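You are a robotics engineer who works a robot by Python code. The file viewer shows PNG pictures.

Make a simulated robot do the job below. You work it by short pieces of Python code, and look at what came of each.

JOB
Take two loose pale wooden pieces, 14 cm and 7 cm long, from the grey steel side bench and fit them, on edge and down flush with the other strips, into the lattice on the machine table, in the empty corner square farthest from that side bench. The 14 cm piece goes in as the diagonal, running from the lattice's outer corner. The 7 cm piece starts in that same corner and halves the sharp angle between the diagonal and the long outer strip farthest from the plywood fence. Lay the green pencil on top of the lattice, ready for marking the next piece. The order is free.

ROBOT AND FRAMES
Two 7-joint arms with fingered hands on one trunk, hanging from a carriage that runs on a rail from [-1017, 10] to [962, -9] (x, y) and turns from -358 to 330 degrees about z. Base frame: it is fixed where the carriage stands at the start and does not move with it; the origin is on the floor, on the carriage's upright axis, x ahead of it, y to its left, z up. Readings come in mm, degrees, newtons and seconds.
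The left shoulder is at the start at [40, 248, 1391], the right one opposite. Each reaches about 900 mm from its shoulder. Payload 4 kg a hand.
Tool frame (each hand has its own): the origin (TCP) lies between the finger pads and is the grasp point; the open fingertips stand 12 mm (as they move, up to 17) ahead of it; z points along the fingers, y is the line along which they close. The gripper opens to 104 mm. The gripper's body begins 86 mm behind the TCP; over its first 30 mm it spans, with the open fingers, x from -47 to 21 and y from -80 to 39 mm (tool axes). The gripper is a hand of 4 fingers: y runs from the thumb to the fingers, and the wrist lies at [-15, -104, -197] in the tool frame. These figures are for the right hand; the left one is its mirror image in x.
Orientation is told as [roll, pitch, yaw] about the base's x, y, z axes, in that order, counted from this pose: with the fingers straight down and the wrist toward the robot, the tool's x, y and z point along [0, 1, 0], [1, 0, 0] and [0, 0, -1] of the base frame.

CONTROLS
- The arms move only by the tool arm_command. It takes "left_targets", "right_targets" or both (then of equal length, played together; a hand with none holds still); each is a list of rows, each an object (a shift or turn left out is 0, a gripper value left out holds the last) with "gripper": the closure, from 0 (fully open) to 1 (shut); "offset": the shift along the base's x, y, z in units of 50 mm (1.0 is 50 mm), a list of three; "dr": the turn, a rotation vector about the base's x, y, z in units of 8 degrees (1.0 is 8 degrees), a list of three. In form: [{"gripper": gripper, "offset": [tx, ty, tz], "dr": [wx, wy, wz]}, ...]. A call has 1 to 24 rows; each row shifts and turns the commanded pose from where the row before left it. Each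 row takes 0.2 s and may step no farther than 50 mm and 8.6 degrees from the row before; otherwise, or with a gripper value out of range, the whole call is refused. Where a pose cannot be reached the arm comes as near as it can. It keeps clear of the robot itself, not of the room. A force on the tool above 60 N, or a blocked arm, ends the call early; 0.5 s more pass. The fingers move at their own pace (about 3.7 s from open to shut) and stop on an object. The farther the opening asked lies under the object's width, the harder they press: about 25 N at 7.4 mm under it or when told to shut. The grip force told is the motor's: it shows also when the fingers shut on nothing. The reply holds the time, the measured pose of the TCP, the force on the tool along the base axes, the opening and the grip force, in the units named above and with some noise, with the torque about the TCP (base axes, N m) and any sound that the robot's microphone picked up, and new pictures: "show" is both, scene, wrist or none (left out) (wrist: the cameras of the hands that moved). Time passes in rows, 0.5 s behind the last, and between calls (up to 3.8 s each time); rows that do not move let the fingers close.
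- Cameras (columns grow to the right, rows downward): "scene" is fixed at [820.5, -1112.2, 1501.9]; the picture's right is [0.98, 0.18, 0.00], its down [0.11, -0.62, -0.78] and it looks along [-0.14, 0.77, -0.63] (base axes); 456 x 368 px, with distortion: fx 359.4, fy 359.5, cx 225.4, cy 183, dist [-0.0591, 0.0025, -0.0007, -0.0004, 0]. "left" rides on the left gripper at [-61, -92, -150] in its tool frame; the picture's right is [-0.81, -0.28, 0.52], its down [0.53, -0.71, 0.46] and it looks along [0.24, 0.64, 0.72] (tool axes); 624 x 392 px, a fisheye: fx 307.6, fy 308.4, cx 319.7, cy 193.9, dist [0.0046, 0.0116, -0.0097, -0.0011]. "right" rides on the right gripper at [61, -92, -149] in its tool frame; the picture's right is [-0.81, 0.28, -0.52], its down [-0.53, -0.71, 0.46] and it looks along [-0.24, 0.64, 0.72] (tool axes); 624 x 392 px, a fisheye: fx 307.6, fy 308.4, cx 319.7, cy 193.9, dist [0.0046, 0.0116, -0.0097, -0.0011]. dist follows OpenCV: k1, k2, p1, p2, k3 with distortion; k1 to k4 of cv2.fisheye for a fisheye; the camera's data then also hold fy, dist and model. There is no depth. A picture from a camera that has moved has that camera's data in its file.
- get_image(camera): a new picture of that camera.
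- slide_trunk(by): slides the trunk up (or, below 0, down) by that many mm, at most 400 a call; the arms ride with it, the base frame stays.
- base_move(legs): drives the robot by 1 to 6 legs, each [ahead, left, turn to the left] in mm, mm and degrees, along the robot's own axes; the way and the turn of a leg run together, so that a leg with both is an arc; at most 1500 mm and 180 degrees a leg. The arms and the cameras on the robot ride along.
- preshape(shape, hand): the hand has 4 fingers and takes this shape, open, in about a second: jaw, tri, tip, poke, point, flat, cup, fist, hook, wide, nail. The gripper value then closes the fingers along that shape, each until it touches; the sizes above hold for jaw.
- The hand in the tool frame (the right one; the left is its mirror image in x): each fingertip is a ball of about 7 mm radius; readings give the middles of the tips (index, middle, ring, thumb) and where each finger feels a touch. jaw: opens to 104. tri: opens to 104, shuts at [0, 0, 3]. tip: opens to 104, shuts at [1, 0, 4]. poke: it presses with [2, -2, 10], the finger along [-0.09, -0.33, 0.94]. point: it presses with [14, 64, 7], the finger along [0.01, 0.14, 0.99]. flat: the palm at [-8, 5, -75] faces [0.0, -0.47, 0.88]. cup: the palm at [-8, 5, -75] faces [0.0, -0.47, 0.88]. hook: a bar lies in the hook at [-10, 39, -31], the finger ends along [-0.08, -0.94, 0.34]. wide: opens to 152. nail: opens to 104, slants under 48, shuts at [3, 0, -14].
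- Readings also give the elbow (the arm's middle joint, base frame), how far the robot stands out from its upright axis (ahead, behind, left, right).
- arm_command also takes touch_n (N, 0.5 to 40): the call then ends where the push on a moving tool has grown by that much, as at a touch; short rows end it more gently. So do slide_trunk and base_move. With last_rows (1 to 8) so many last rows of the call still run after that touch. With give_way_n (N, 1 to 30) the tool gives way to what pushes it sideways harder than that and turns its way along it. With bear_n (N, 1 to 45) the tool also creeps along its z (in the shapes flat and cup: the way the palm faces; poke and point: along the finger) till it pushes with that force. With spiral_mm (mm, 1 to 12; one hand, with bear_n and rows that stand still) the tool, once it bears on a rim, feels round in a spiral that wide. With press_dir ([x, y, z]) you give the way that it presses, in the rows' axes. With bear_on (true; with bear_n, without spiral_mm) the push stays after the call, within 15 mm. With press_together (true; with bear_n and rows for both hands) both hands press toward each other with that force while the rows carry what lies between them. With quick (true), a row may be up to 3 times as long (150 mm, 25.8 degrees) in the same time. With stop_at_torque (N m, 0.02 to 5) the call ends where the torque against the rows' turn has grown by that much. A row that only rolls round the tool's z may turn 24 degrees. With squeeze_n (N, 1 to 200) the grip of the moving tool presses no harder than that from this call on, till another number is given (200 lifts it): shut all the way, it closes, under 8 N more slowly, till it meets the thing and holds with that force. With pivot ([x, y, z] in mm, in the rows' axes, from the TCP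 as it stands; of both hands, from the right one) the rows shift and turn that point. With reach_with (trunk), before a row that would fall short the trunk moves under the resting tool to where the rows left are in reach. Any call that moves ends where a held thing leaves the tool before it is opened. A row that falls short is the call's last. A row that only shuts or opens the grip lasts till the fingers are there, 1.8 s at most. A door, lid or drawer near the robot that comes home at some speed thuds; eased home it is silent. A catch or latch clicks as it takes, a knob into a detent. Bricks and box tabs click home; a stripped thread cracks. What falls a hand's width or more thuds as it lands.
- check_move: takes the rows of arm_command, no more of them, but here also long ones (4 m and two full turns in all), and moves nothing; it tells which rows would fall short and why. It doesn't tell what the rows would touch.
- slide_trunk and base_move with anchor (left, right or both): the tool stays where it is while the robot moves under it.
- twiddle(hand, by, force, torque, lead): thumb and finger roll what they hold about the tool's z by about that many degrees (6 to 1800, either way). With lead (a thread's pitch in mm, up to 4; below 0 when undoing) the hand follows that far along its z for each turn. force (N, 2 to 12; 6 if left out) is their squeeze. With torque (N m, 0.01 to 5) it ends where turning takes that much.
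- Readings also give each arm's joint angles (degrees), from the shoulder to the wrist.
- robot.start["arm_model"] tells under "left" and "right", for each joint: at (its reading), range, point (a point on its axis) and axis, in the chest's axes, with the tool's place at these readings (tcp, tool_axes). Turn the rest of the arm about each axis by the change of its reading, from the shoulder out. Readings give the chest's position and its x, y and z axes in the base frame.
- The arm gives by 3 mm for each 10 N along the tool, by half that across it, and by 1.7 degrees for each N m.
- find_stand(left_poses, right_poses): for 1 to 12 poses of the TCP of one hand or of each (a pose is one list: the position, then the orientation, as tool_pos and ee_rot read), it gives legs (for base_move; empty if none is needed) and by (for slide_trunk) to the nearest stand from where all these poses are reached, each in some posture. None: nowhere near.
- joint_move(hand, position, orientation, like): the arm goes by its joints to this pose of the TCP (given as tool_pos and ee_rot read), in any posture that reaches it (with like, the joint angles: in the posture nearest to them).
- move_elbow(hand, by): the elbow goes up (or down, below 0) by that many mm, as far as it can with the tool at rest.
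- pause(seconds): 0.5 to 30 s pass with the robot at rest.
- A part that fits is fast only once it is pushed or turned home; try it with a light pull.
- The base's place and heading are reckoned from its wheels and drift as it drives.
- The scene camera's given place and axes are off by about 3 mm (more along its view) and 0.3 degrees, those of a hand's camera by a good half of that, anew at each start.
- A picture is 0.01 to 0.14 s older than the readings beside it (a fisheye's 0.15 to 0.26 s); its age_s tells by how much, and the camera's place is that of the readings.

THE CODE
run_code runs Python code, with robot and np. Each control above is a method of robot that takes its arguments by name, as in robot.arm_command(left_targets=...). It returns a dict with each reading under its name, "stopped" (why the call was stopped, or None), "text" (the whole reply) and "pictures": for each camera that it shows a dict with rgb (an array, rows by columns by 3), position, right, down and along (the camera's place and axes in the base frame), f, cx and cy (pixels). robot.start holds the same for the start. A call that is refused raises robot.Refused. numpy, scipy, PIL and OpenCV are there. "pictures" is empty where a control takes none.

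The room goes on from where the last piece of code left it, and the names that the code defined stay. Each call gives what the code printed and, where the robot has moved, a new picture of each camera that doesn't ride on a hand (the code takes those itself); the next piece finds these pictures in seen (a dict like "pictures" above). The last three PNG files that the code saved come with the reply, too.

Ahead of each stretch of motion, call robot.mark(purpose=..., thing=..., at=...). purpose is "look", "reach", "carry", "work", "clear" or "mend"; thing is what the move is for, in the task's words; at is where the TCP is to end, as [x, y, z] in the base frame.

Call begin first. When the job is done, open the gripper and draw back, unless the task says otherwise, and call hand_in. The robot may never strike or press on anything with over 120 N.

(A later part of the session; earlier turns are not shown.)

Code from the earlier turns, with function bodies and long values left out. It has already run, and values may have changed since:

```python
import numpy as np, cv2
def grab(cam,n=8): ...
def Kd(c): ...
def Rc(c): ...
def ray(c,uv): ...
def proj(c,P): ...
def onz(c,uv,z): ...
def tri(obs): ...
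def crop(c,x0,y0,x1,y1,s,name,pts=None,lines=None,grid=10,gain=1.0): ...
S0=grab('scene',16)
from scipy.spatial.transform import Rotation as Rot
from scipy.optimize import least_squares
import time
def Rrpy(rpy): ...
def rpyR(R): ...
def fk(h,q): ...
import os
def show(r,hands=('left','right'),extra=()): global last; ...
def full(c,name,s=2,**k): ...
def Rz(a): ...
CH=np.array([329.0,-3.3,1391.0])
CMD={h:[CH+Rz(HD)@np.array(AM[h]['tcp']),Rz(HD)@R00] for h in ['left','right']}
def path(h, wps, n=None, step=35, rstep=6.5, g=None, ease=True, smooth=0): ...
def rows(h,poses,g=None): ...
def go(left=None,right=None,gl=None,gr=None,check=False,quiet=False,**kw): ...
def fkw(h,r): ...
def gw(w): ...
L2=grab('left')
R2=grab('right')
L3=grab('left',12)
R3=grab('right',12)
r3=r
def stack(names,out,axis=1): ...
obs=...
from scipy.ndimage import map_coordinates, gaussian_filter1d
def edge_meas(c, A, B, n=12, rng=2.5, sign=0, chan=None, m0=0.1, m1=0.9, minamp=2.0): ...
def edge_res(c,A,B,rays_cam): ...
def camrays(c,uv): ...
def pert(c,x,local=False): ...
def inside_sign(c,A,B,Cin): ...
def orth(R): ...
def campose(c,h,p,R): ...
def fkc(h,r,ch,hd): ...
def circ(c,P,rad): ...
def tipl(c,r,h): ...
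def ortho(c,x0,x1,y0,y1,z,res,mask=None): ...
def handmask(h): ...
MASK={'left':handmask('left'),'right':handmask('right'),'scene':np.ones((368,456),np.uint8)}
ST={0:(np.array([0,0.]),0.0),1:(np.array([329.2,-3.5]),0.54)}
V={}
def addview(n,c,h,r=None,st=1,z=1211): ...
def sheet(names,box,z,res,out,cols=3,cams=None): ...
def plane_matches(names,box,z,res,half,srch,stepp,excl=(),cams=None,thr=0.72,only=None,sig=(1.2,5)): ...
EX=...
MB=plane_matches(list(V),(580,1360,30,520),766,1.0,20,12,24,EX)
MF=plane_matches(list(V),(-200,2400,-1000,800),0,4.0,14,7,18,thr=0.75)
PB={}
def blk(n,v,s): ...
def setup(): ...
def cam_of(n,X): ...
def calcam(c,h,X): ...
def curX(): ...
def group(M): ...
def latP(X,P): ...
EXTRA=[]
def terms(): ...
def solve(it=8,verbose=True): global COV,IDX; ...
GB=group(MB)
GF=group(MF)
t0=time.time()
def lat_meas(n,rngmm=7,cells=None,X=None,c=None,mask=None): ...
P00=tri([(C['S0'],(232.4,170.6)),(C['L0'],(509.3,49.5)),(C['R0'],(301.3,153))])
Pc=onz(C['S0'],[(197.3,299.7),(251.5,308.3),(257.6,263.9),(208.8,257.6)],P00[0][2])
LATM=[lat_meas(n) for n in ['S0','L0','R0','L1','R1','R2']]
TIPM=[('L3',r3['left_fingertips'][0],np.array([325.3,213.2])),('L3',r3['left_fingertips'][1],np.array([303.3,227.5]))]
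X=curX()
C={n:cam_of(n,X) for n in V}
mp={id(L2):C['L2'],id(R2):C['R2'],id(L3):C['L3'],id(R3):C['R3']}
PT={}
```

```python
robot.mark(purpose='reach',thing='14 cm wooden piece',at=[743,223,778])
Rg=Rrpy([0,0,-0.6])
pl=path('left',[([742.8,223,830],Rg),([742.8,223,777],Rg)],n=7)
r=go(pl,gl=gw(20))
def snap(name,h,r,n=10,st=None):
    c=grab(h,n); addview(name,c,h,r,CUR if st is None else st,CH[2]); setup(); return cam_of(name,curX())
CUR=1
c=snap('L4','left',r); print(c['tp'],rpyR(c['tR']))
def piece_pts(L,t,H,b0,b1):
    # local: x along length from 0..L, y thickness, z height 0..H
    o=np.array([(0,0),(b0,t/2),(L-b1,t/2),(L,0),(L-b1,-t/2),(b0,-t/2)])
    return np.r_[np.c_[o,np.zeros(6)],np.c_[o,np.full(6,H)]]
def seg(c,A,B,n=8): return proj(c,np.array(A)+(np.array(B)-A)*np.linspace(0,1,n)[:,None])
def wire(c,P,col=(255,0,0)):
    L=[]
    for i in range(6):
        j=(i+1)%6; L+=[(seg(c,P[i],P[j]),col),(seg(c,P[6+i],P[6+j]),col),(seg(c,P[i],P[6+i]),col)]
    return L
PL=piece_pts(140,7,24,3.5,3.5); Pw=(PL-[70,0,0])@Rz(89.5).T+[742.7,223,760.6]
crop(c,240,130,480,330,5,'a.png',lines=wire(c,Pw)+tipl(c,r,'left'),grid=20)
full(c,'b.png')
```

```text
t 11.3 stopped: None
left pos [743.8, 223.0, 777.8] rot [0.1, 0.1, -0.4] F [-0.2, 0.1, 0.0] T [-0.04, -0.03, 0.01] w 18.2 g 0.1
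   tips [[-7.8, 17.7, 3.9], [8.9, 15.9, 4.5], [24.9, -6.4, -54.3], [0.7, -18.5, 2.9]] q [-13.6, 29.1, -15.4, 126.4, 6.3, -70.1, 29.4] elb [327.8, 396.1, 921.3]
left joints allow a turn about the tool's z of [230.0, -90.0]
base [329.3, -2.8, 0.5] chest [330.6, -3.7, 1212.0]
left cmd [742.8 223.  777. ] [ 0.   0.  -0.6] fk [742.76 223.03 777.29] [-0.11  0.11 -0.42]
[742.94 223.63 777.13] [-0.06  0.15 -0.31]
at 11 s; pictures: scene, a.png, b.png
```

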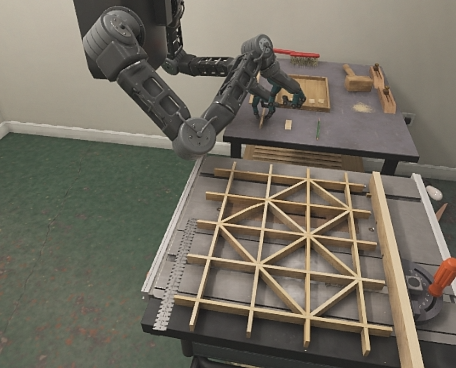

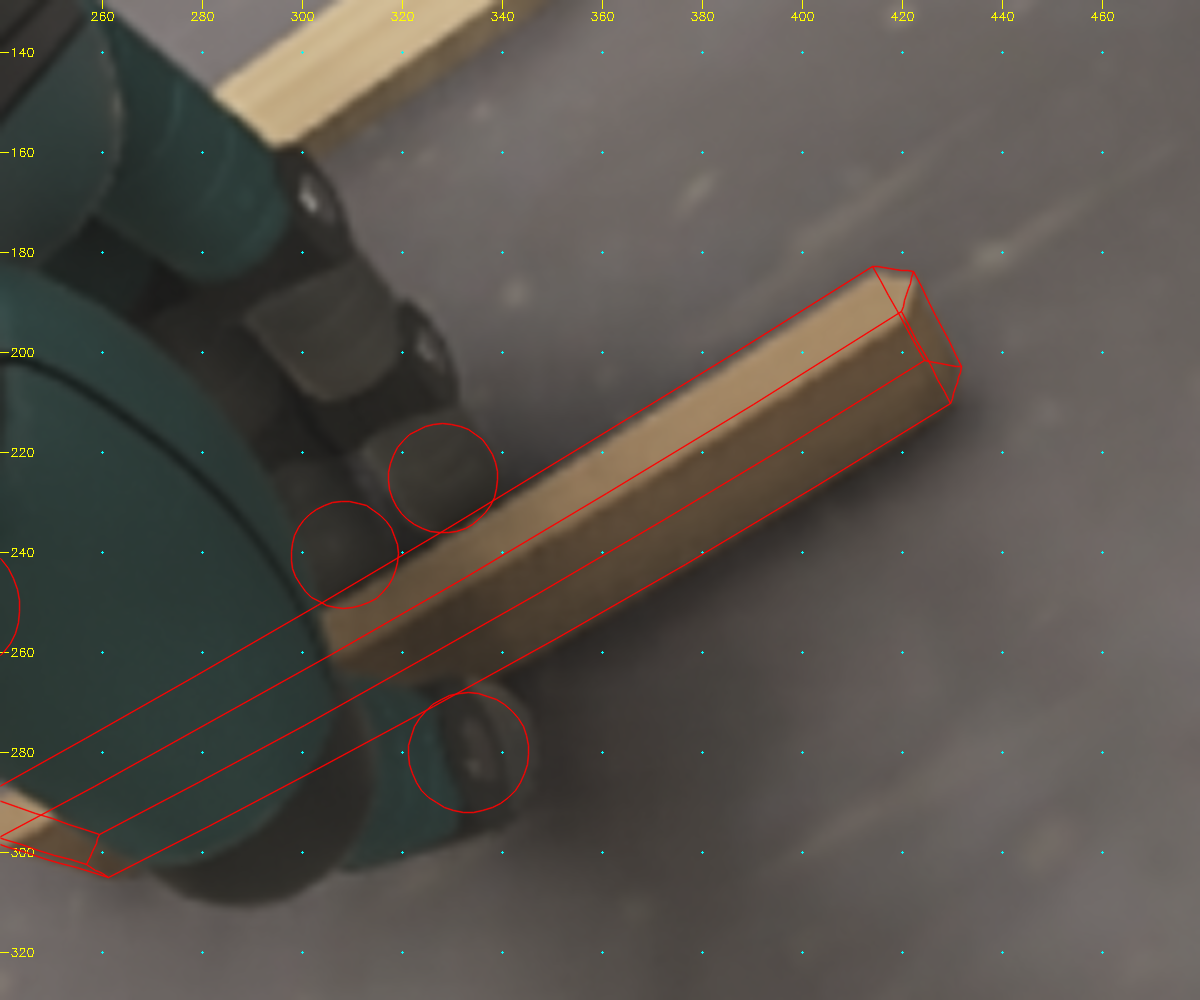

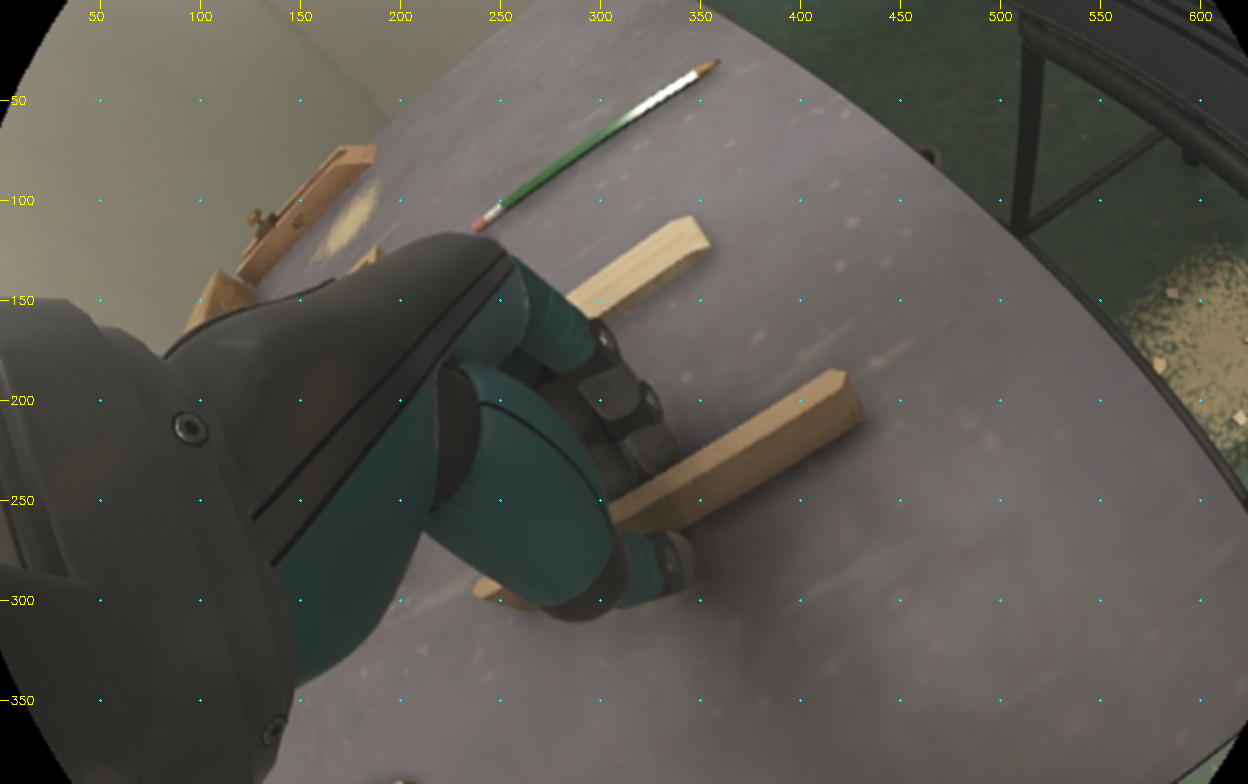

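```python
C={n:cam_of(n,curX()) for n in V}
MB+=plane_matches(['L2','L3','R3','L4'],(580,1360,30,520),760.6,0.8,24,6,30,EX+[(715,800,130,320)],cams=C,only=['L4'])
MF+=plane_matches(['L0','L1','L2','L3','L4'],(-200,2400,-1000,800),0,4.0,14,4,18,thr=0.75,cams=C,only=['L4'])
GB=group(MB);GF=group(MF); res=solve(2,False); X=curX(); C={n:cam_of(n,X) for n in V}
print(X['zb'],X['v_L4'],X['m_left'],X['lat'])
def chanimg(c,gam=1.0):
    o=dict(c); o['rgb']=255*(c['rgb']/255.).clip(0)**gam; return o
def pose_pts(P,x,R0): return P@(Rot.from_rotvec(np.radians(x[3:6])).as_matrix()@R0).T+x[:3]
def fit_edges(model,x0,sig,specs,iters=3,rng=2.5,gam=1.0,verbose=True,sg=0.25):
    # model(x)->points ; specs: (cam,i,j,k_inside,m0,m1,n) bright side is toward point k
    x0=np.array(x0,float); x=x0.copy(); sig=np.array(sig,float)
    for it in range(iters):
        P=model(x); M=[]
        for sp in specs:
            c,i,j,k,m0,m1,n=sp[:7]; ch=sp[7] if len(sp)>7 else [.6,.5,-.1]
            uv=edge_meas(chanimg(c,gam) if gam!=1 else c,P[i],P[j],n,rng if it==0 else 1.5,inside_sign(c,P[i],P[j],P[k]) if k is not None else 0,ch,m0,m1,1.5)
            if len(uv): M.append((c,i,j,camrays(c,uv),uv))
        f=lambda y:(lambda Q:np.r_[np.concatenate([edge_res(c,Q[i],Q[j],v) for c,i,j,v,_ in M])/sg,(y-x0)/sig])(model(y))
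        s=least_squares(f,x,loss='soft_l1'); x=s.x
    sd=np.sqrt(np.diag(np.linalg.inv(s.jac.T@s.jac)))
    if verbose:
        Q=model(x); print('fit',x,'\n +-',sd); print([(i,j,len(v),round(float(np.mean(edge_res(c,Q[i],Q[j],v))),2)) for c,i,j,v,_ in M])
    return x,M
def mlong(x): return pose_pts(piece_pts(x[6],x[7],x[8],x[7]/2,x[7]/2)-[x[6]/2,0,x[8]],x,Rz(89.5))
def topspec(c,near=True,far=True,m=(0.05,0.95)):
    s=[(c,7,8,10,*m,16),(c,11,10,7,*m,16)]
    if near: s+=[(c,6,7,11,.4,.6,3),(c,6,11,7,.4,.6,3)]
    if far: s+=[(c,8,9,10,.4,.6,3),(c,10,9,8,.4,.6,3)]
    return s
sp=topspec(C['L2'])+topspec(C['R2'])+topspec(C['L3'],far=False,m=(.05,.6))+topspec(C['R3'],far=False,m=(.05,.45))+topspec(C['L4'],m=(.05,.55))+[(C['L4'],1,2,7,.05,.45,10,[2,0,-2])]
for gam in (1,2.2):
    xl,M=fit_edges(mlong,[742.7,223,784.6,0,0,0,140,7,24],[5,5,5,.01,.01,3,5,2,3],sp,gam=gam)
c=C['L4']
crop(c,395,175,445,220,12,'t1.png',lines=wire(c,mlong(xl)));crop(c,228,275,278,320,12,'t2.png',lines=wire(c,mlong(xl)));stack(['t1.png','t2.png'],'t5.png')
crop(c,395,175,445,220,12,'t1.png');crop(c,228,275,278,320,12,'t2.png');stack(['t1.png','t2.png'],'t6.png');stack(['t5.png','t6.png'],'a.png',0)
for f in ['t1','t2','t3','t4','t5','t6']:
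    if os.path.exists(f+'.png'): os.remove(f+'.png')
crop(c,225,20,375,170,7,'b.png')
```

```text
[760.44] [-0.02 -0.14  0.8   0.02  0.02 -0.04] [ 0.02 -0.41 -2.1  -0.21  0.1  -0.21] [ 702.17 -731.75  885.06    0.15  106.84    6.  ]
fit [742.31 222.75 784.16  -0.     0.     0.12 140.32   7.23  23.24] 
 +- [0.04 0.07 0.09 0.01 0.01 0.04 0.14 0.05 0.13]
[(7, 8, 16, -0.04), (11, 10, 16, -0.01), (6, 7, 3, 0.12), (6, 11, 3, 0.06), (8, 9, 3, 0.02), (10, 9, 3, 0.2), (7, 8, 16, 0.07), (11, 10, 16, 0.15), (6, 7, 3, -0.03), (6, 11, 3, 0.16), (8, 9, 3, 0.22), (10, 9, 3, -0.01), (7, 8, 16, 0.01), (11, 10, 16, 0.04), (6, 7, 3, 0.07), (6, 11, 3, 0.13), (7, 8, 15, -0.21), (11, 10, 16, -0.09), (6, 7, 3, -0.32), (6, 11, 3, 0.25), (7, 8, 16, 0.06), (11, 10, 16, -0.04), (6, 7, 3, 0.13), (6, 11, 3, -0.19), (8, 9, 3, -0.03), (10, 9, 3, -0.02), (1, 2, 10, -0.0)]
fit [742.34 222.79 784.11  -0.     0.     0.12 140.04   6.89  23.03] 
 +- [0.04 0.07 0.09 0.01 0.01 0.04 0.14 0.04 0.14]
[(7, 8, 16, 0.02), (11, 10, 16, -0.05), (6, 7, 3, 0.17), (6, 11, 3, 0.01), (8, 9, 3, 0.06), (10, 9, 3, 0.14), (7, 8, 16, 0.13), (11, 10, 16, 0.1), (6, 7, 3, 0.05), (6, 11, 3, 0.09), (8, 9, 3, 0.22), (10, 9, 3, -0.07), (7, 8, 16, 0.01), (11, 10, 16, 0.06), (6, 7, 3, 0.01), (6, 11, 3, 0.15), (7, 8, 15, -0.15), (11, 10, 16, -0.12), (6, 7, 3, -0.28), (6, 11, 3, 0.22), (7, 8, 16, -0.0), (11, 10, 16, -0.01), (6, 7, 3, 0.1), (6, 11, 3, -0.15), (8, 9, 3, -0.04), (10, 9, 3, 0.02), (1, 2, 10, -0.0)]
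at 11 s; pictures: a.png, b.png
```

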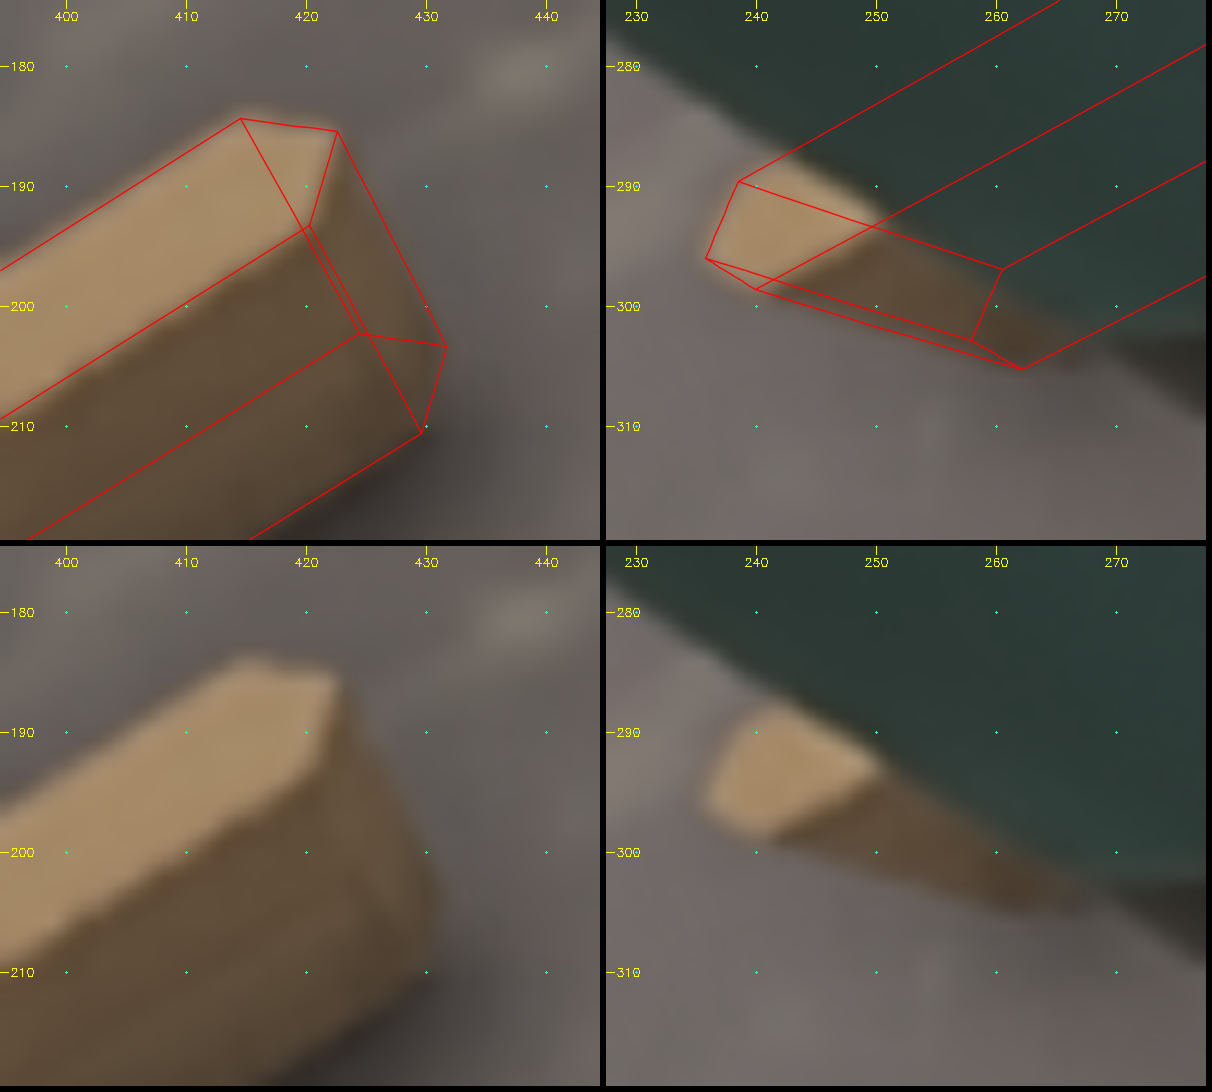

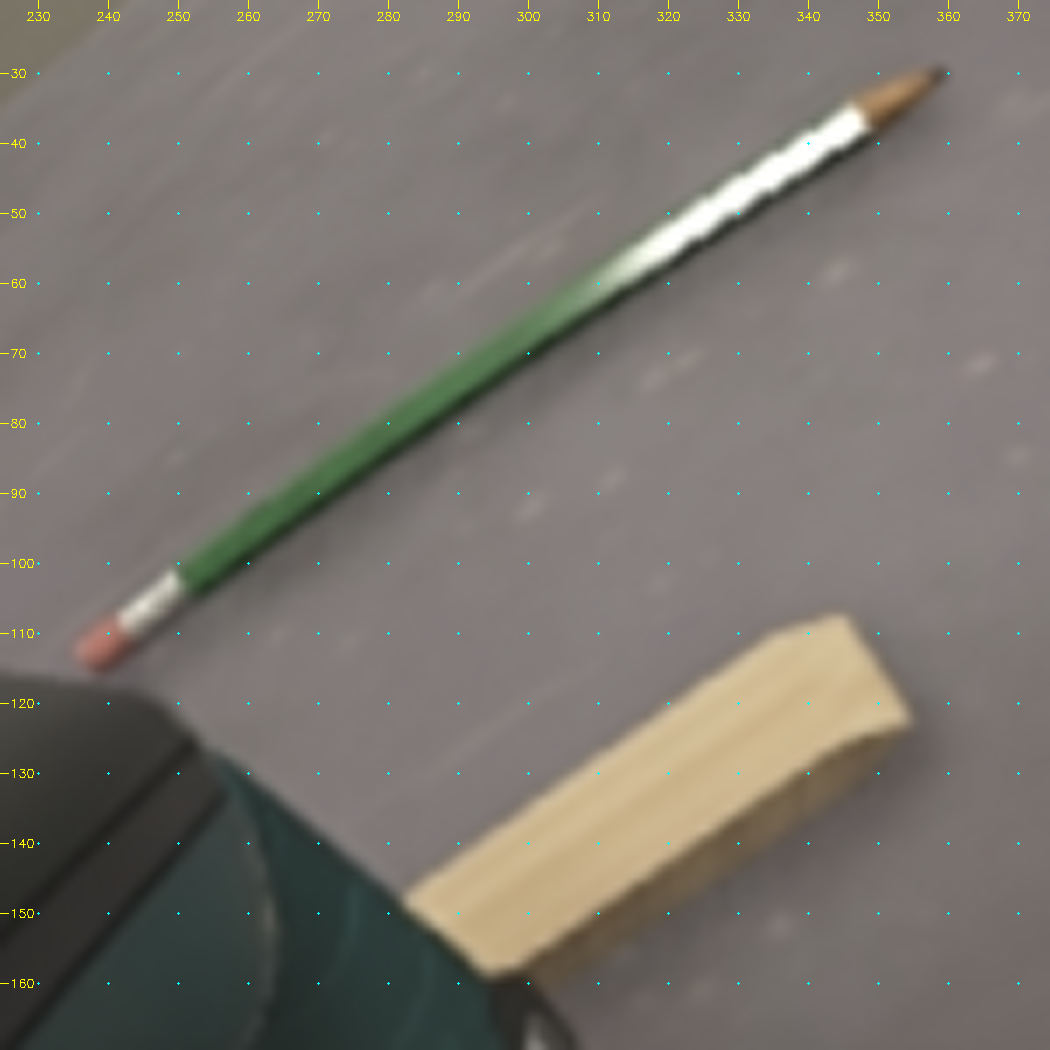

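```python
def hold(h,n): return [[CMD[h][0].copy(),CMD[h][1].copy()] for _ in range(n)]
r=go(hold('left',2),gl=1.0,squeeze_n=12)
c=snap('L5','left',r); PB['v_L5'][0][:]=PB['v_L4'][0]; c=cam_of('L5',curX()); print(c['tp'],rpyR(c['tR']))
crop(c,225,160,450,320,5,'a.png',lines=wire(c,mlong(xl))+tipl(c,r,'left'),grid=20,gain=1.3)
```

```text
t 12.9 stopped: None
left pos [744.3, 223.2, 777.9] rot [0.1, 0.0, -0.4] F [-0.7, 0.6, 0.3] T [0.02, -0.01, -0.01] w 1.3 g 12.4
   tips [[-10.8, 7.1, 3.7], [9.0, 7.1, 4.2], [25.1, -6.5, -61.3], [0.3, -10.5, 2.2]] q [-13.6, 29.1, -15.4, 126.4, 6.2, -70.1, 29.3] elb [328.9, 392.8, 924.2]
left_mean force [0.12, -0.25, 0.18]
left_touch [[-10.0, 1.3, 4.1], [9.1, 2.7, 3.5], None, [0.2, -5.9, 2.7]]
right_mean force [0.0, -0.25, -0.02]
left joints allow a turn about the tool's z of [230.0, -90.0]
base [329.3, -2.8, 0.5] chest [330.6, -3.7, 1212.0]
left cmd [742.8 223.  777. ] [ 0.   0.  -0.6] fk [742.91 223.42 777.33] [ 0.04  0.07 -0.48]
[743.14 223.98 778.18] [ 0.15  0.09 -0.41]
at 13 s; pictures: scene, a.png
```

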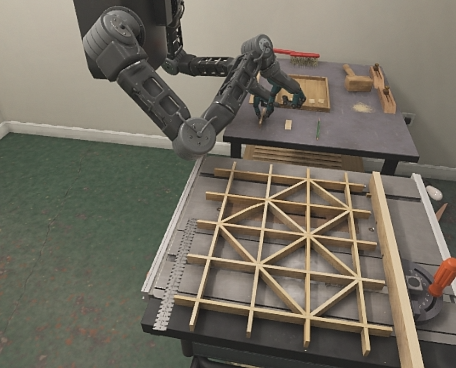

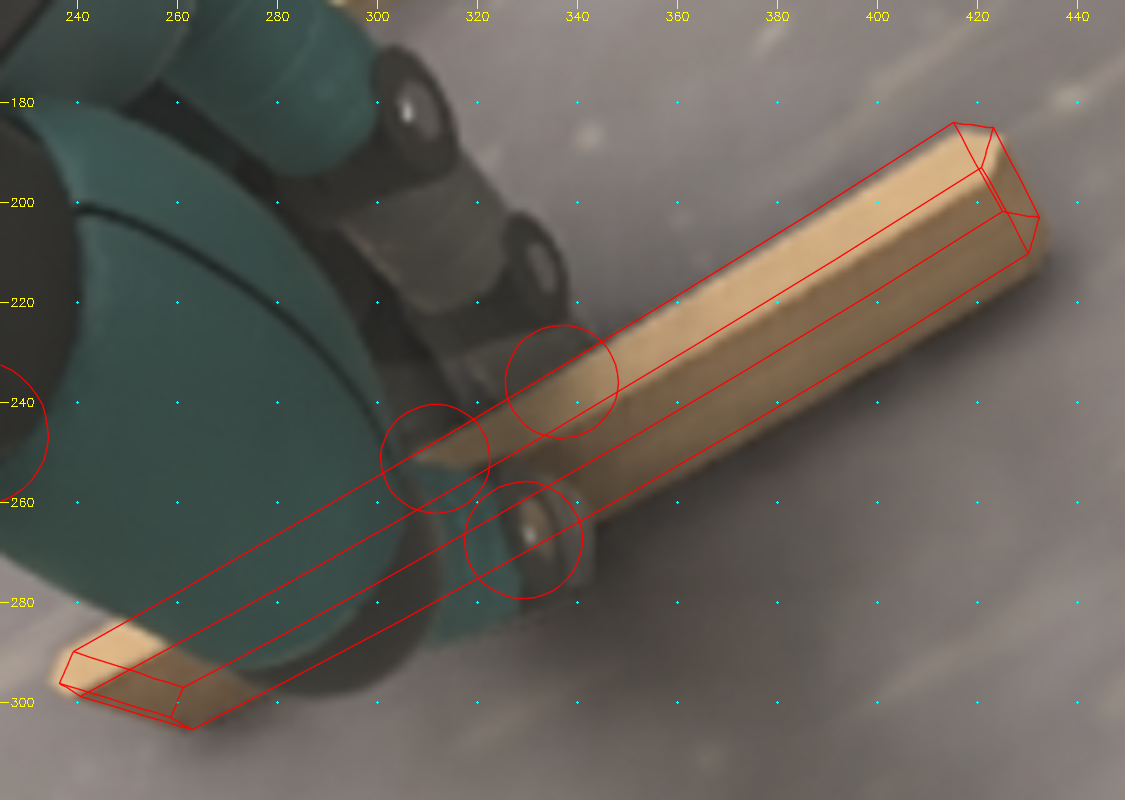

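```python
p0=CMD['left'][0]
pl=path('left',[(p0+[0,0,70],None),([760,330,930],None),([770,440,980],None)],n=13,smooth=2)
Rs=Rrpy([0,0,-0.8])
pr=hold('right',3)+path('right',[([848,140,900],Rs),([851,186,815],Rs)],n=10,smooth=2)
go(pl,pr,check=True)
print([np.round(a[0]-b[0]) for a,b in zip(pl,pr)])
```

```text
every row is in reach
left fingertips at the last pose, as now bent (base frame): [[777.0, 430.0, 977.0], [777.0, 449.0, 977.0], [763.0, 465.0, 1042.0], [760.0, 440.0, 978.0]]
right fingertips at the last pose, as now bent (base frame): [[879.0, 185.0, 829.0], [848.0, 176.0, 862.0], [845.0, 160.0, 870.0], [824.0, 186.0, 830.0]]
[array([ -87.,  243., -148.]), array([ -87.,  244., -126.]), array([ -86.,  251., -103.]), array([-86., 246., -77.]), array([-85., 242., -53.]), array([-85., 236., -29.]), array([-85., 229.,  -5.]), array([-85., 224.,  19.]), array([-85., 224.,  44.]), array([-84., 229.,  75.]), array([-83., 238., 109.]), array([-82., 247., 140.]), array([-81., 254., 165.])]
at 13 s; pictures: scene
```

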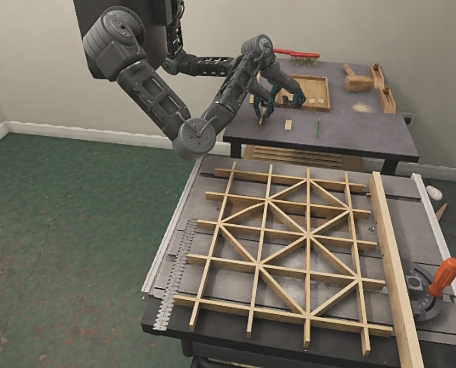

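```python
robot.mark(purpose='reach',thing='7 cm wooden piece',at=[851,186,754])
pr=hold('right',3)+path('right',[([848,145,885],Rs),([851,186,785],Rs)],n=10,smooth=2)
r=go(pl,pr,gr=gw(35))
c=snap('L6','left',r); c2=snap('R6','right',r); r6=r
full(c,'a.png');full(c2,'b.png',lines=tipl(c2,r,'right'))
```

```text
t 16.0 stopped: None
left pos [770.4, 442.1, 983.0] rot [0.0, 0.1, -0.5] F [1.3, 0.4, 0.5] T [0.01, 0.0, 0.0] w 1.1 g 12.3
   tips [[-9.2, 7.2, 3.9], [9.0, 7.1, 4.2], [25.0, -3.5, -65.8], [0.3, -10.5, 2.2]] q [-5.3, 44.0, 26.0, 124.9, 49.9, -89.6, 7.2] elb [373.1, 479.8, 985.6]
right pos [851.2, 185.5, 785.1] rot [-0.2, -0.1, -0.5] F [0.1, 1.1, -0.3] T [0.02, -0.02, 0.02] w 34.5 g 0.1
   tips [[2.2, 25.3, -13.0], [-8.6, -4.0, -46.4], [-25.3, -7.1, -55.3], [1.6, -26.4, -15.0]] q [57.3, -10.8, -88.0, 62.7, 20.3, -75.9, 83.2] elb [636.2, -158.9, 1044.2]
left_touch [[-9.3, 1.9, 3.6], [8.6, 2.6, 4.0], None, [0.6, -3.6, 3.1]]
left joints allow a turn about the tool's z of [190.0, -60.0]
right joints allow a turn about the tool's z of [20.0, -110.0]
base [329.3, -2.8, 0.5] chest [330.6, -3.8, 1212.0]
left cmd [770. 440. 980.] [ 0.   0.  -0.6] fk [769.55 441.17 981.37] [-0.09  0.1  -0.52]
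right cmd [851. 186. 785.] [ 0.   0.  -0.8] fk [851.26 184.75 784.77] [-0.17 -0.23 -0.49]
at 16 s; pictures: scene, a.png, b.png
```

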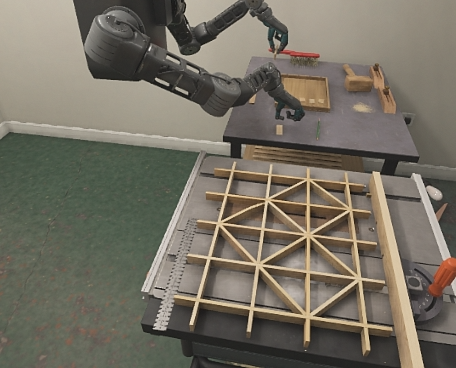

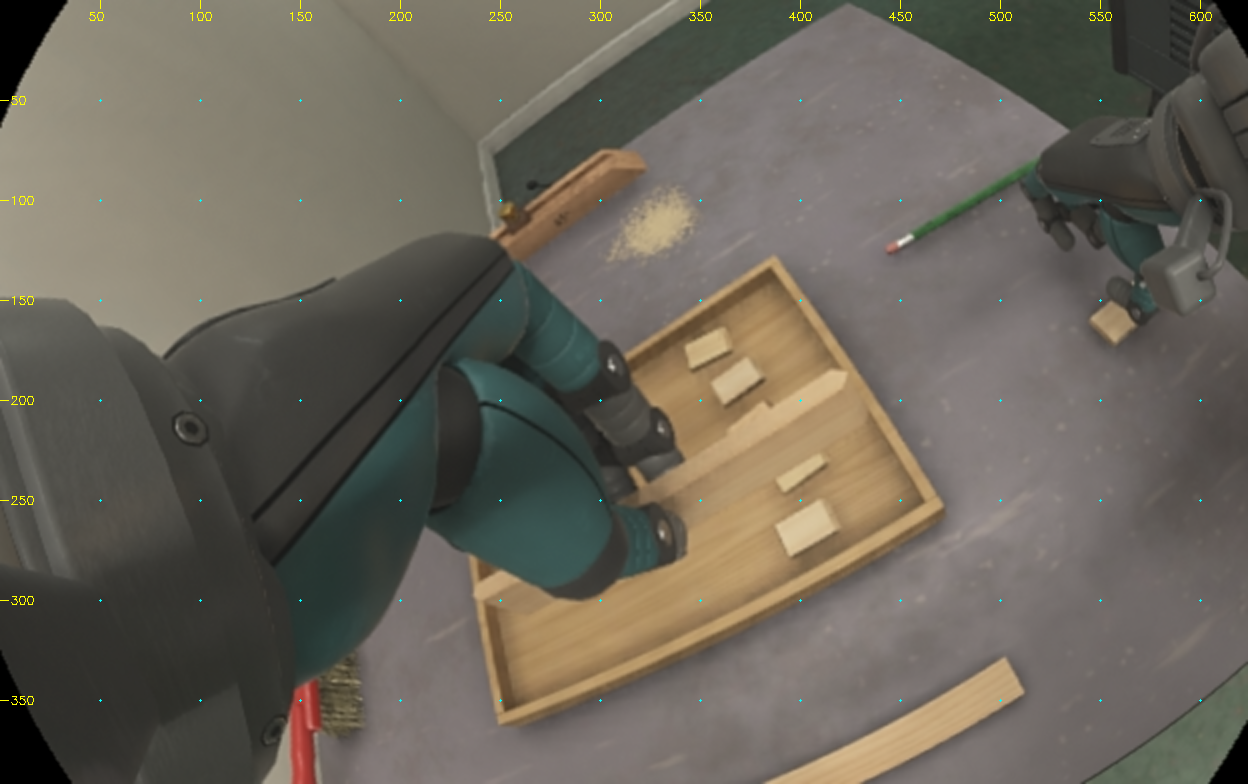

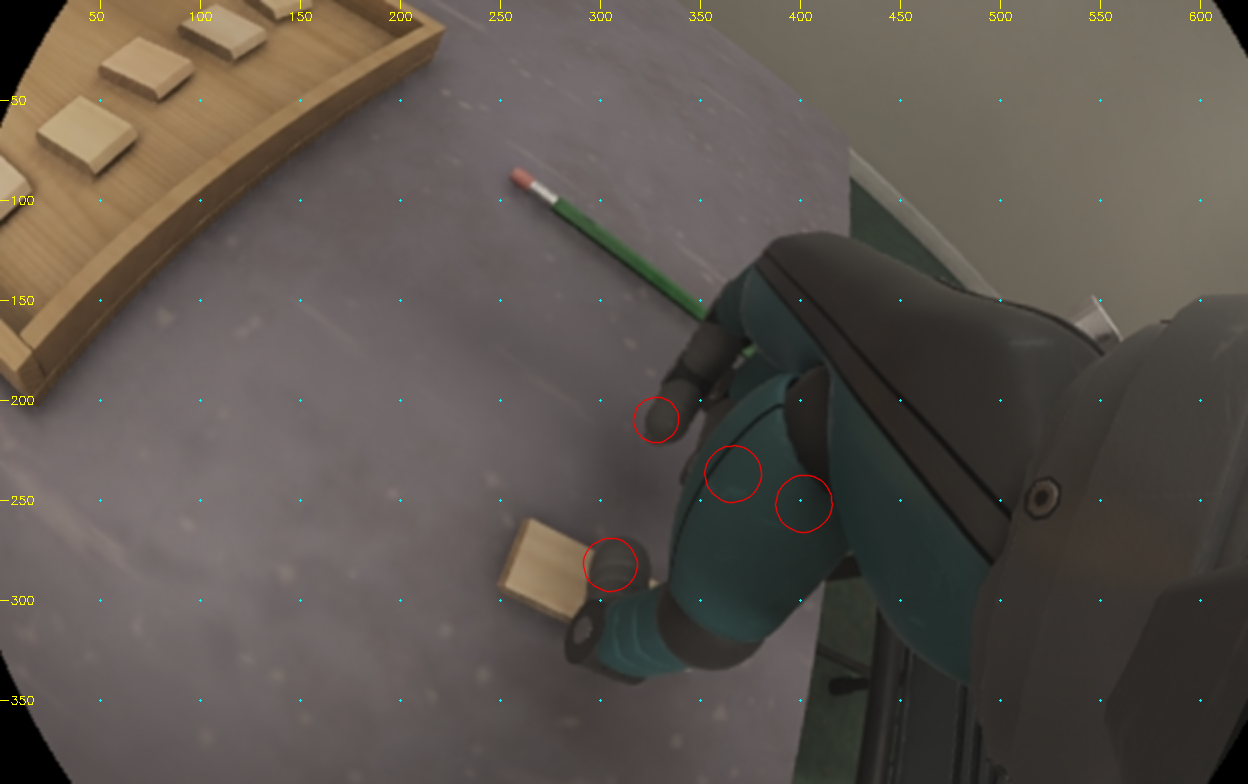

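```python
C={n:cam_of(n,curX()) for n in V}
MB+=plane_matches(['L2','L3','R2','R3','R6'],(580,1360,30,520),760.5,0.8,24,6,30,EX,cams=C,only=['R6'])
MB+=plane_matches(['L2','L3','R2','R3','L6'],(580,1360,30,520),760.5,0.8,24,6,30,EX,cams=C,only=['L6'])
GB=group(MB); res=solve(2,False); X=curX(); C={n:cam_of(n,X) for n in V}
for k in ['zb','v_R6','v_L6','m_left','m_right','q_left','q_right','lat']: print(k,X[k])
RS0=np.array([[0,1,0],[0,0,1],[1,0,0.]]).T  # local x->+y, local y->+z, local z->+x
def mshort(x): return pose_pts(piece_pts(x[6],7,x[7],x[8],x[9])-[0,0,x[7]/2],x,RS0)
def sspec(c): return [(c,1,2,8,.1,.9,10),(c,7,8,1,.1,.9,10),(c,0,6,1,.2,.8,5),(c,3,9,1,.2,.8,5,[2,0,-2]),(c,0,1,7,.3,.7,3),(c,6,7,1,.3,.7,3)]
c=C['R6']
sp=sum([sspec(C[n]) for n in ['L2','L3','R2','R3']],[])+[s for s in sspec(C['L4']) if s[1]!=3]+[(c,1,2,8,.6,.95,6),(c,7,8,1,.65,.95,6),(c,2,8,1,.2,.8,6)]
xs_,M=fit_edges(mshort,[850.7,166,764,0,0,-.8,72.5,24,8.45,2],[5,5,2,.01,.01,3,5,2,1,1],sp,gam=1.6)
print(c['tp'],rpyR(c['tR']))
crop(c,235,190,345,330,8,'a.png',lines=wire(c,mshort(xs_))+tipl(c,r6,'right'),gain=1.6)
c=C['L6'];crop(c,500,70,624,185,9,'b.png',lines=wire(c,mshort(xs_))+[circ(c,C['R6']['tp']+C['R6']['tR']@np.array(t),7) for t in r6['right_fingertips']],gain=1.6)
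```

```text
zb [759.58]
v_R6 [ 0.09  0.92 -0.2   0.01  0.02  0.02]
v_L6 [-0.39  0.4  -0.25 -0.02 -0.01  0.03]
m_left [-0.04 -0.1   0.09 -0.19  0.15 -0.14]
m_right [ 2.69  0.29  0.88 -0.08  0.22 -0.17]
q_left [-0.   -0.02  0.06 -0.02 -0.09 -0.03  0.03]
q_right [-0.01 -0.04  0.07  0.1   0.03  0.07 -0.02]
lat [ 702.27 -729.13  884.24    0.07  106.58    6.  ]
fit [852.   166.82 763.12   0.    -0.    -0.42  71.34  23.64   8.26   2.  ] 
 +- [0.1  0.07 0.1  0.01 0.01 0.12 0.13 0.07 0.54 1.  ]
[(1, 2, 10, 0.12), (7, 8, 10, 0.05), (0, 6, 5, -0.09), (3, 9, 5, 0.23), (0, 1, 3, 0.13), (6, 7, 3, -0.05), (1, 2, 10, -0.08), (7, 8, 10, 0.03), (0, 6, 5, 0.11), (3, 9, 5, 0.11), (0, 1, 3, -0.02), (6, 7, 3, -0.07), (1, 2, 10, 0.26), (7, 8, 10, 0.01), (0, 6, 5, -0.18), (3, 9, 5, -0.07), (0, 1, 3, 0.13), (6, 7, 3, -0.01), (1, 2, 10, -0.11), (7, 8, 10, -0.06), (0, 6, 5, 0.03), (3, 9, 5, -0.44), (0, 1, 3, -0.06), (6, 7, 3, -0.06), (1, 2, 9, -0.0), (7, 8, 10, 0.02), (0, 6, 5, 0.02), (0, 1, 3, 0.0), (6, 7, 3, 0.06)]
[850.84 186.91 785.3 ] [ 0.02 -0.17 -0.34]
at 16 s; pictures: a.png, b.png
```

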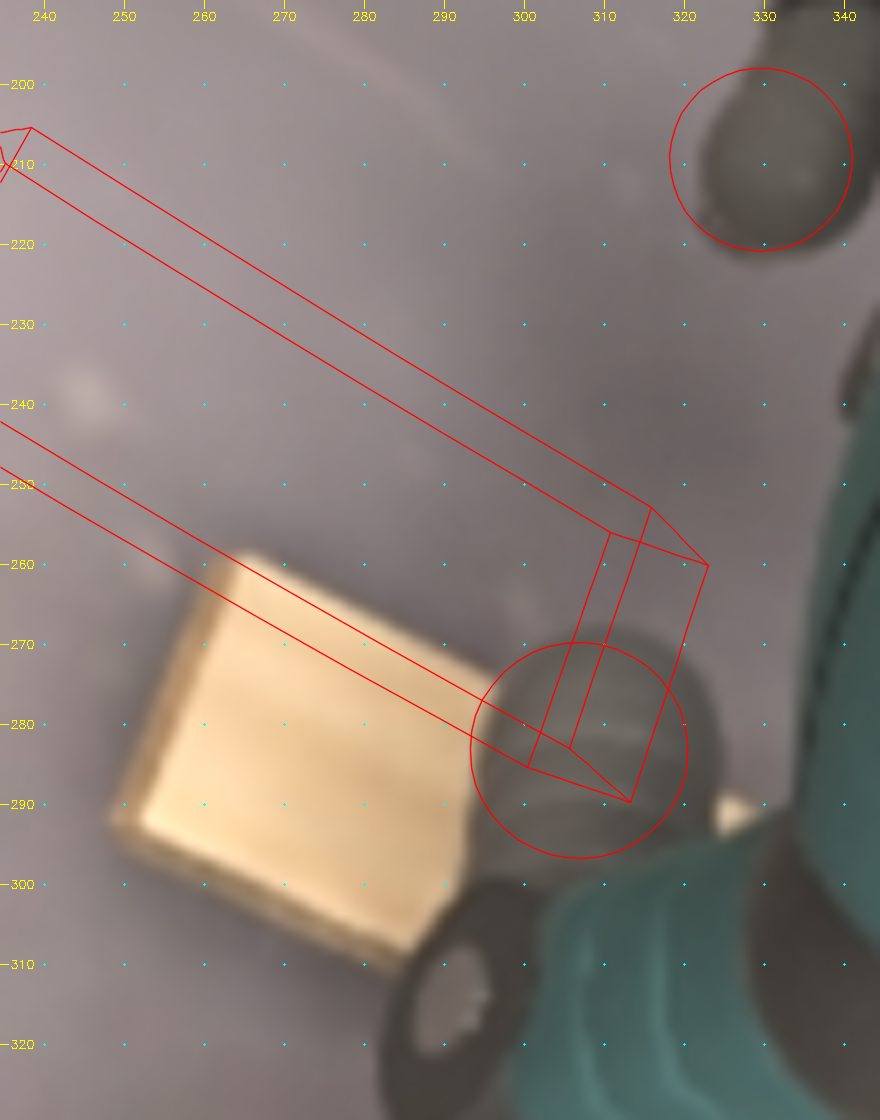

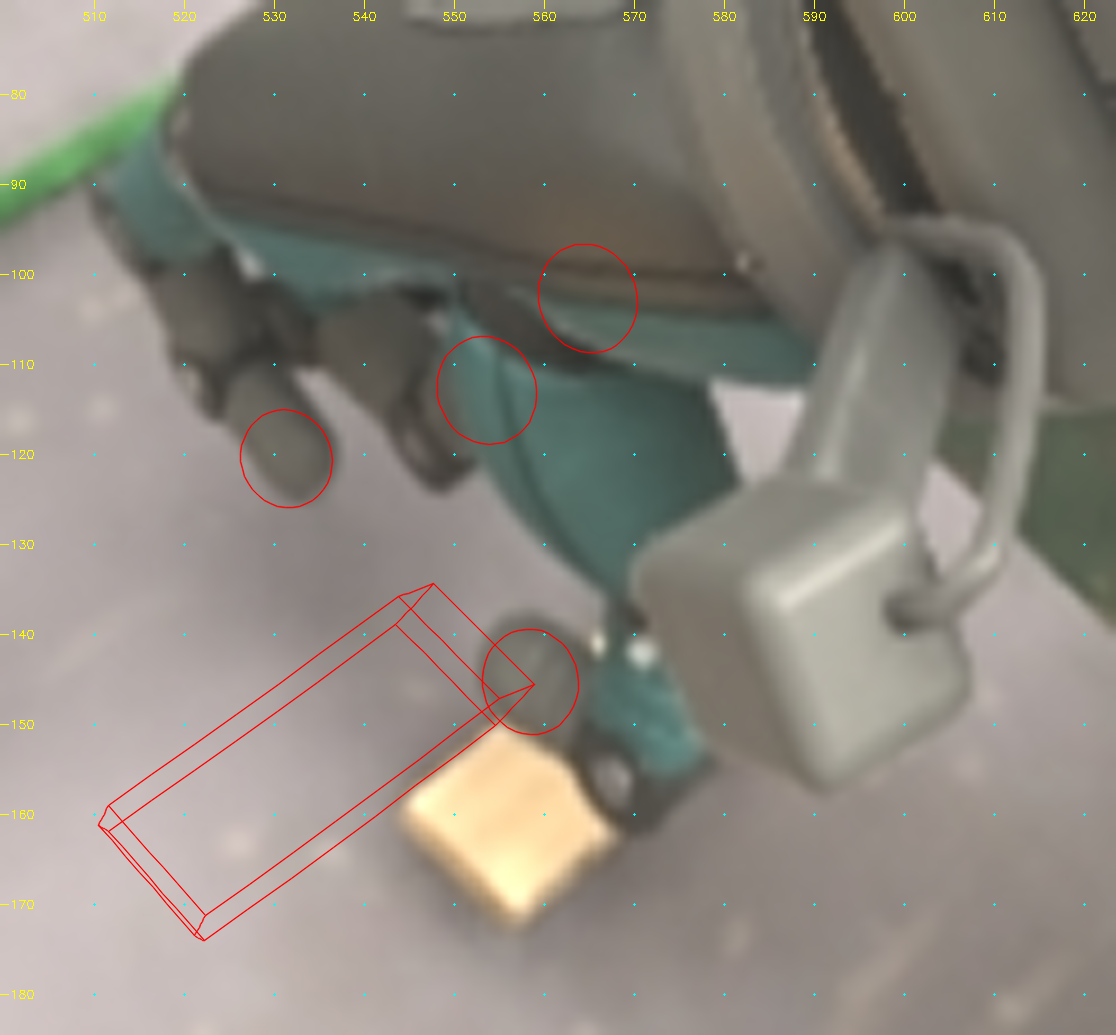

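```python
S1=grab('scene',12); Rn=grab('right',4)
print('still?',np.abs(Rn['rgb']-V['R6']['c']['rgb'])[250:320,240:300].mean())
c=C['R6']; Pq=onz(c,[(264.5,258.3),(251.7,292.7),(296,274.5),(285,308.7),(329,291)],766.6); print(Pq)
print(tri([(C['R6'],(264.5,258.3)),(C['L6'],(544.3,159))]),tri([(C['R6'],(251.7,292.7)),(C['L6'],(557.3,171.8))]))
e=(Pq[0]-Pq[2])+(Pq[1]-Pq[3]); e/=np.linalg.norm(e); yaw=np.degrees(np.arctan2(e[1],e[0]))-90; tip=(Pq[0]+Pq[1])/2-69.3*e
c2=C['L6']
sp=[(c,1,2,8,.6,.95,6),(c,7,8,1,.62,.95,6),(c,2,8,1,.2,.8,6),(c,3,9,1,.2,.8,6,[2,0,-2]),(c2,1,2,8,.7,.95,4),(c2,7,8,1,.72,.95,4),(c2,2,8,1,.2,.8,5)]
xs2,M=fit_edges(mshort,[tip[0],tip[1],763.1,0,0,yaw,71.3,23.8,8.3,2],[5,5,1,.01,.01,3,.01,.5,.01,1],sp,gam=1.6)
print('shift of centre',mshort(xs2)[[0,3,6,9]].mean(0)-mshort(xs_)[[0,3,6,9]].mean(0))
crop(c,235,230,345,340,8,'a.png',lines=wire(c,mshort(xs2)),gain=1.6)
crop(S0,220,40,420,170,4,'t1.png',grid=0);crop(S1,220,40,420,170,4,'t2.png',grid=0);stack(['t1.png','t2.png'],'b.png',0); os.remove('t1.png');os.remove('t2.png')
```

```text
still? 0.55477786
[[841.47 206.37 766.6 ]
 [817.7  205.24 766.6 ]
 [842.33 183.34 766.6 ]
 [818.3  182.5  766.6 ]
 [843.06 157.32 766.6 ]]
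(array([825.33, 213.79, 795.76]), [array([-2.28,  2.81]), array([-0.62, -1.42])]) (array([804.83, 211.69, 793.19]), [array([-2.74,  6.67]), array([-1.85, -2.32])])
fit [832.04 135.47 763.03  -0.    -0.     1.95  71.3   23.67   8.3    1.25] 
 +- [0.55 0.23 0.96 0.01 0.01 0.38 0.01 0.17 0.01 0.1 ]
[(1, 2, 5, 0.0), (7, 8, 6, -0.0), (2, 8, 6, -0.0), (3, 9, 6, 0.01), (1, 2, 1, -0.03)]
shift of centre [-21.43 -31.39  -0.09]
at 16 s; pictures: a.png, b.png
```

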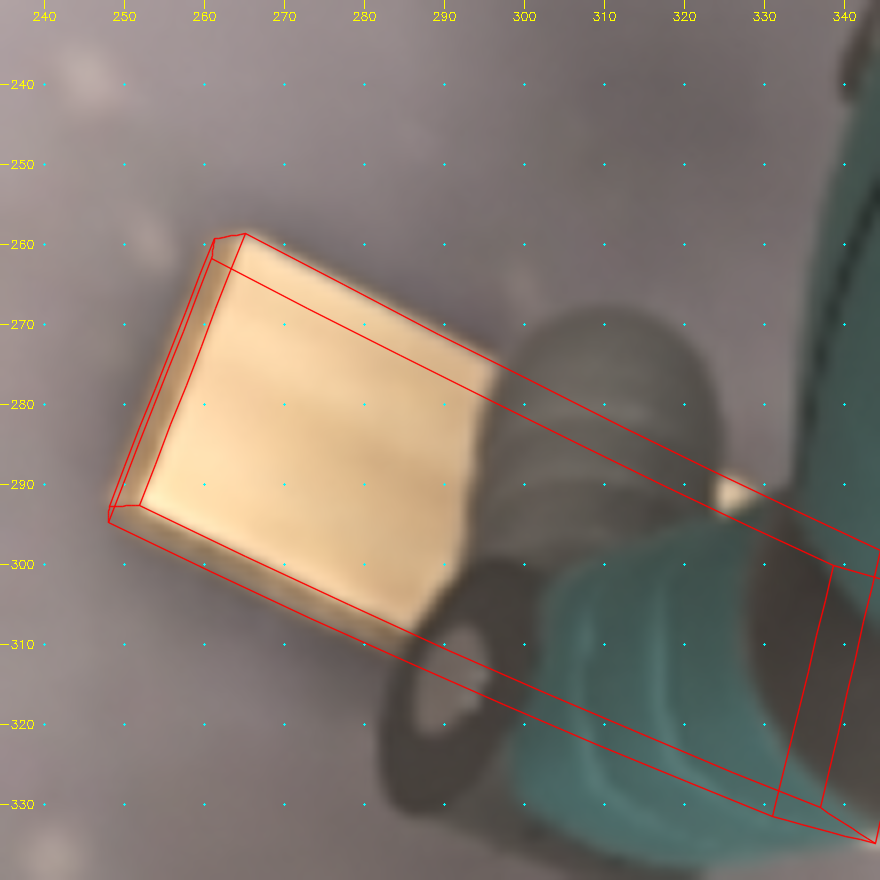

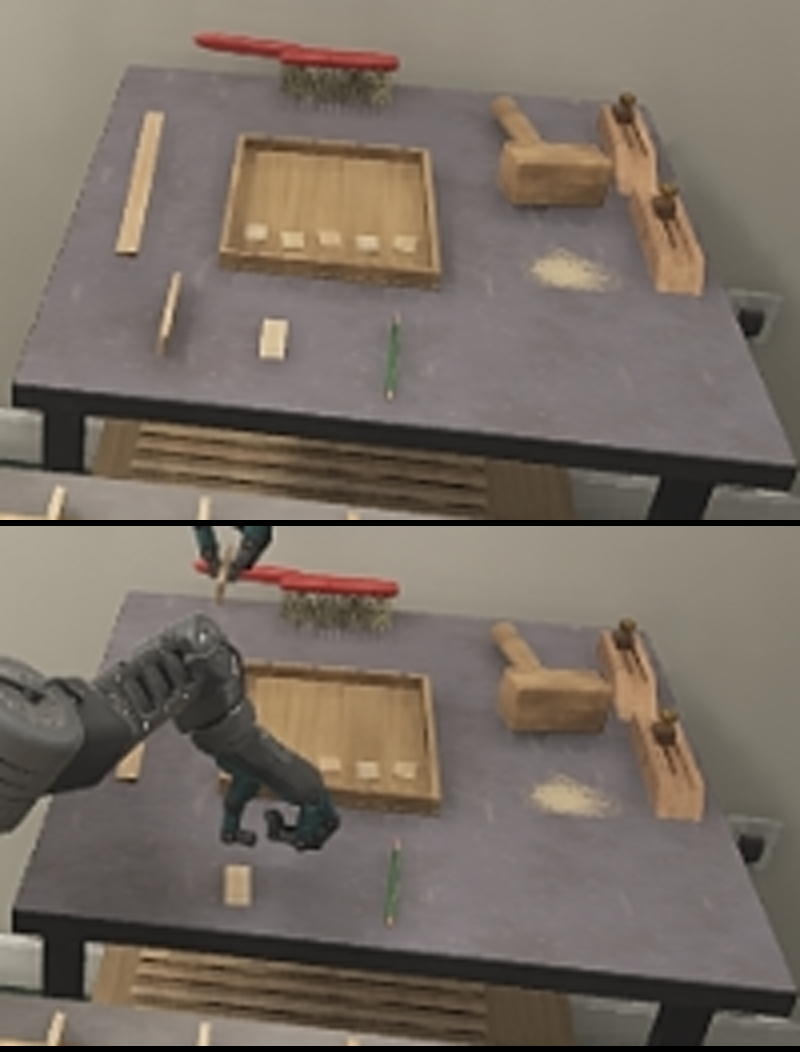

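```python
Ln=grab('left',8); c2=dict(C['L6']); c2['rgb']=Ln['rgb']
print('left changed',np.abs(Ln['rgb']-V['L6']['c']['rgb'])[140:180,500:580].mean())
cs=dict(C['S0']); cs['rgb']=S1['rgb']
print(onz(c2,[(544.3,159),(557.3,171.8)],766.6))
crop(c2,500,110,600,190,8,'a.png',lines=wire(c2,mshort(xs2)),gain=1.4)
crop(cs,260,105,330,150,14,'b.png',lines=wire(cs,mshort(xs2)))
print(onz(cs,[(276.5,125),(282.5,125),(282.5,135),(276,135)],765))
```

```text
left changed 2.0197525
[[836.05 200.01 766.6 ]
 [810.8  198.6  766.6 ]]
[[807.02 186.16 765.  ]
 [831.14 190.82 765.  ]
 [835.16 112.99 765.  ]
 [810.12 108.2  765.  ]]
at 16 s; pictures: a.png, b.png
```

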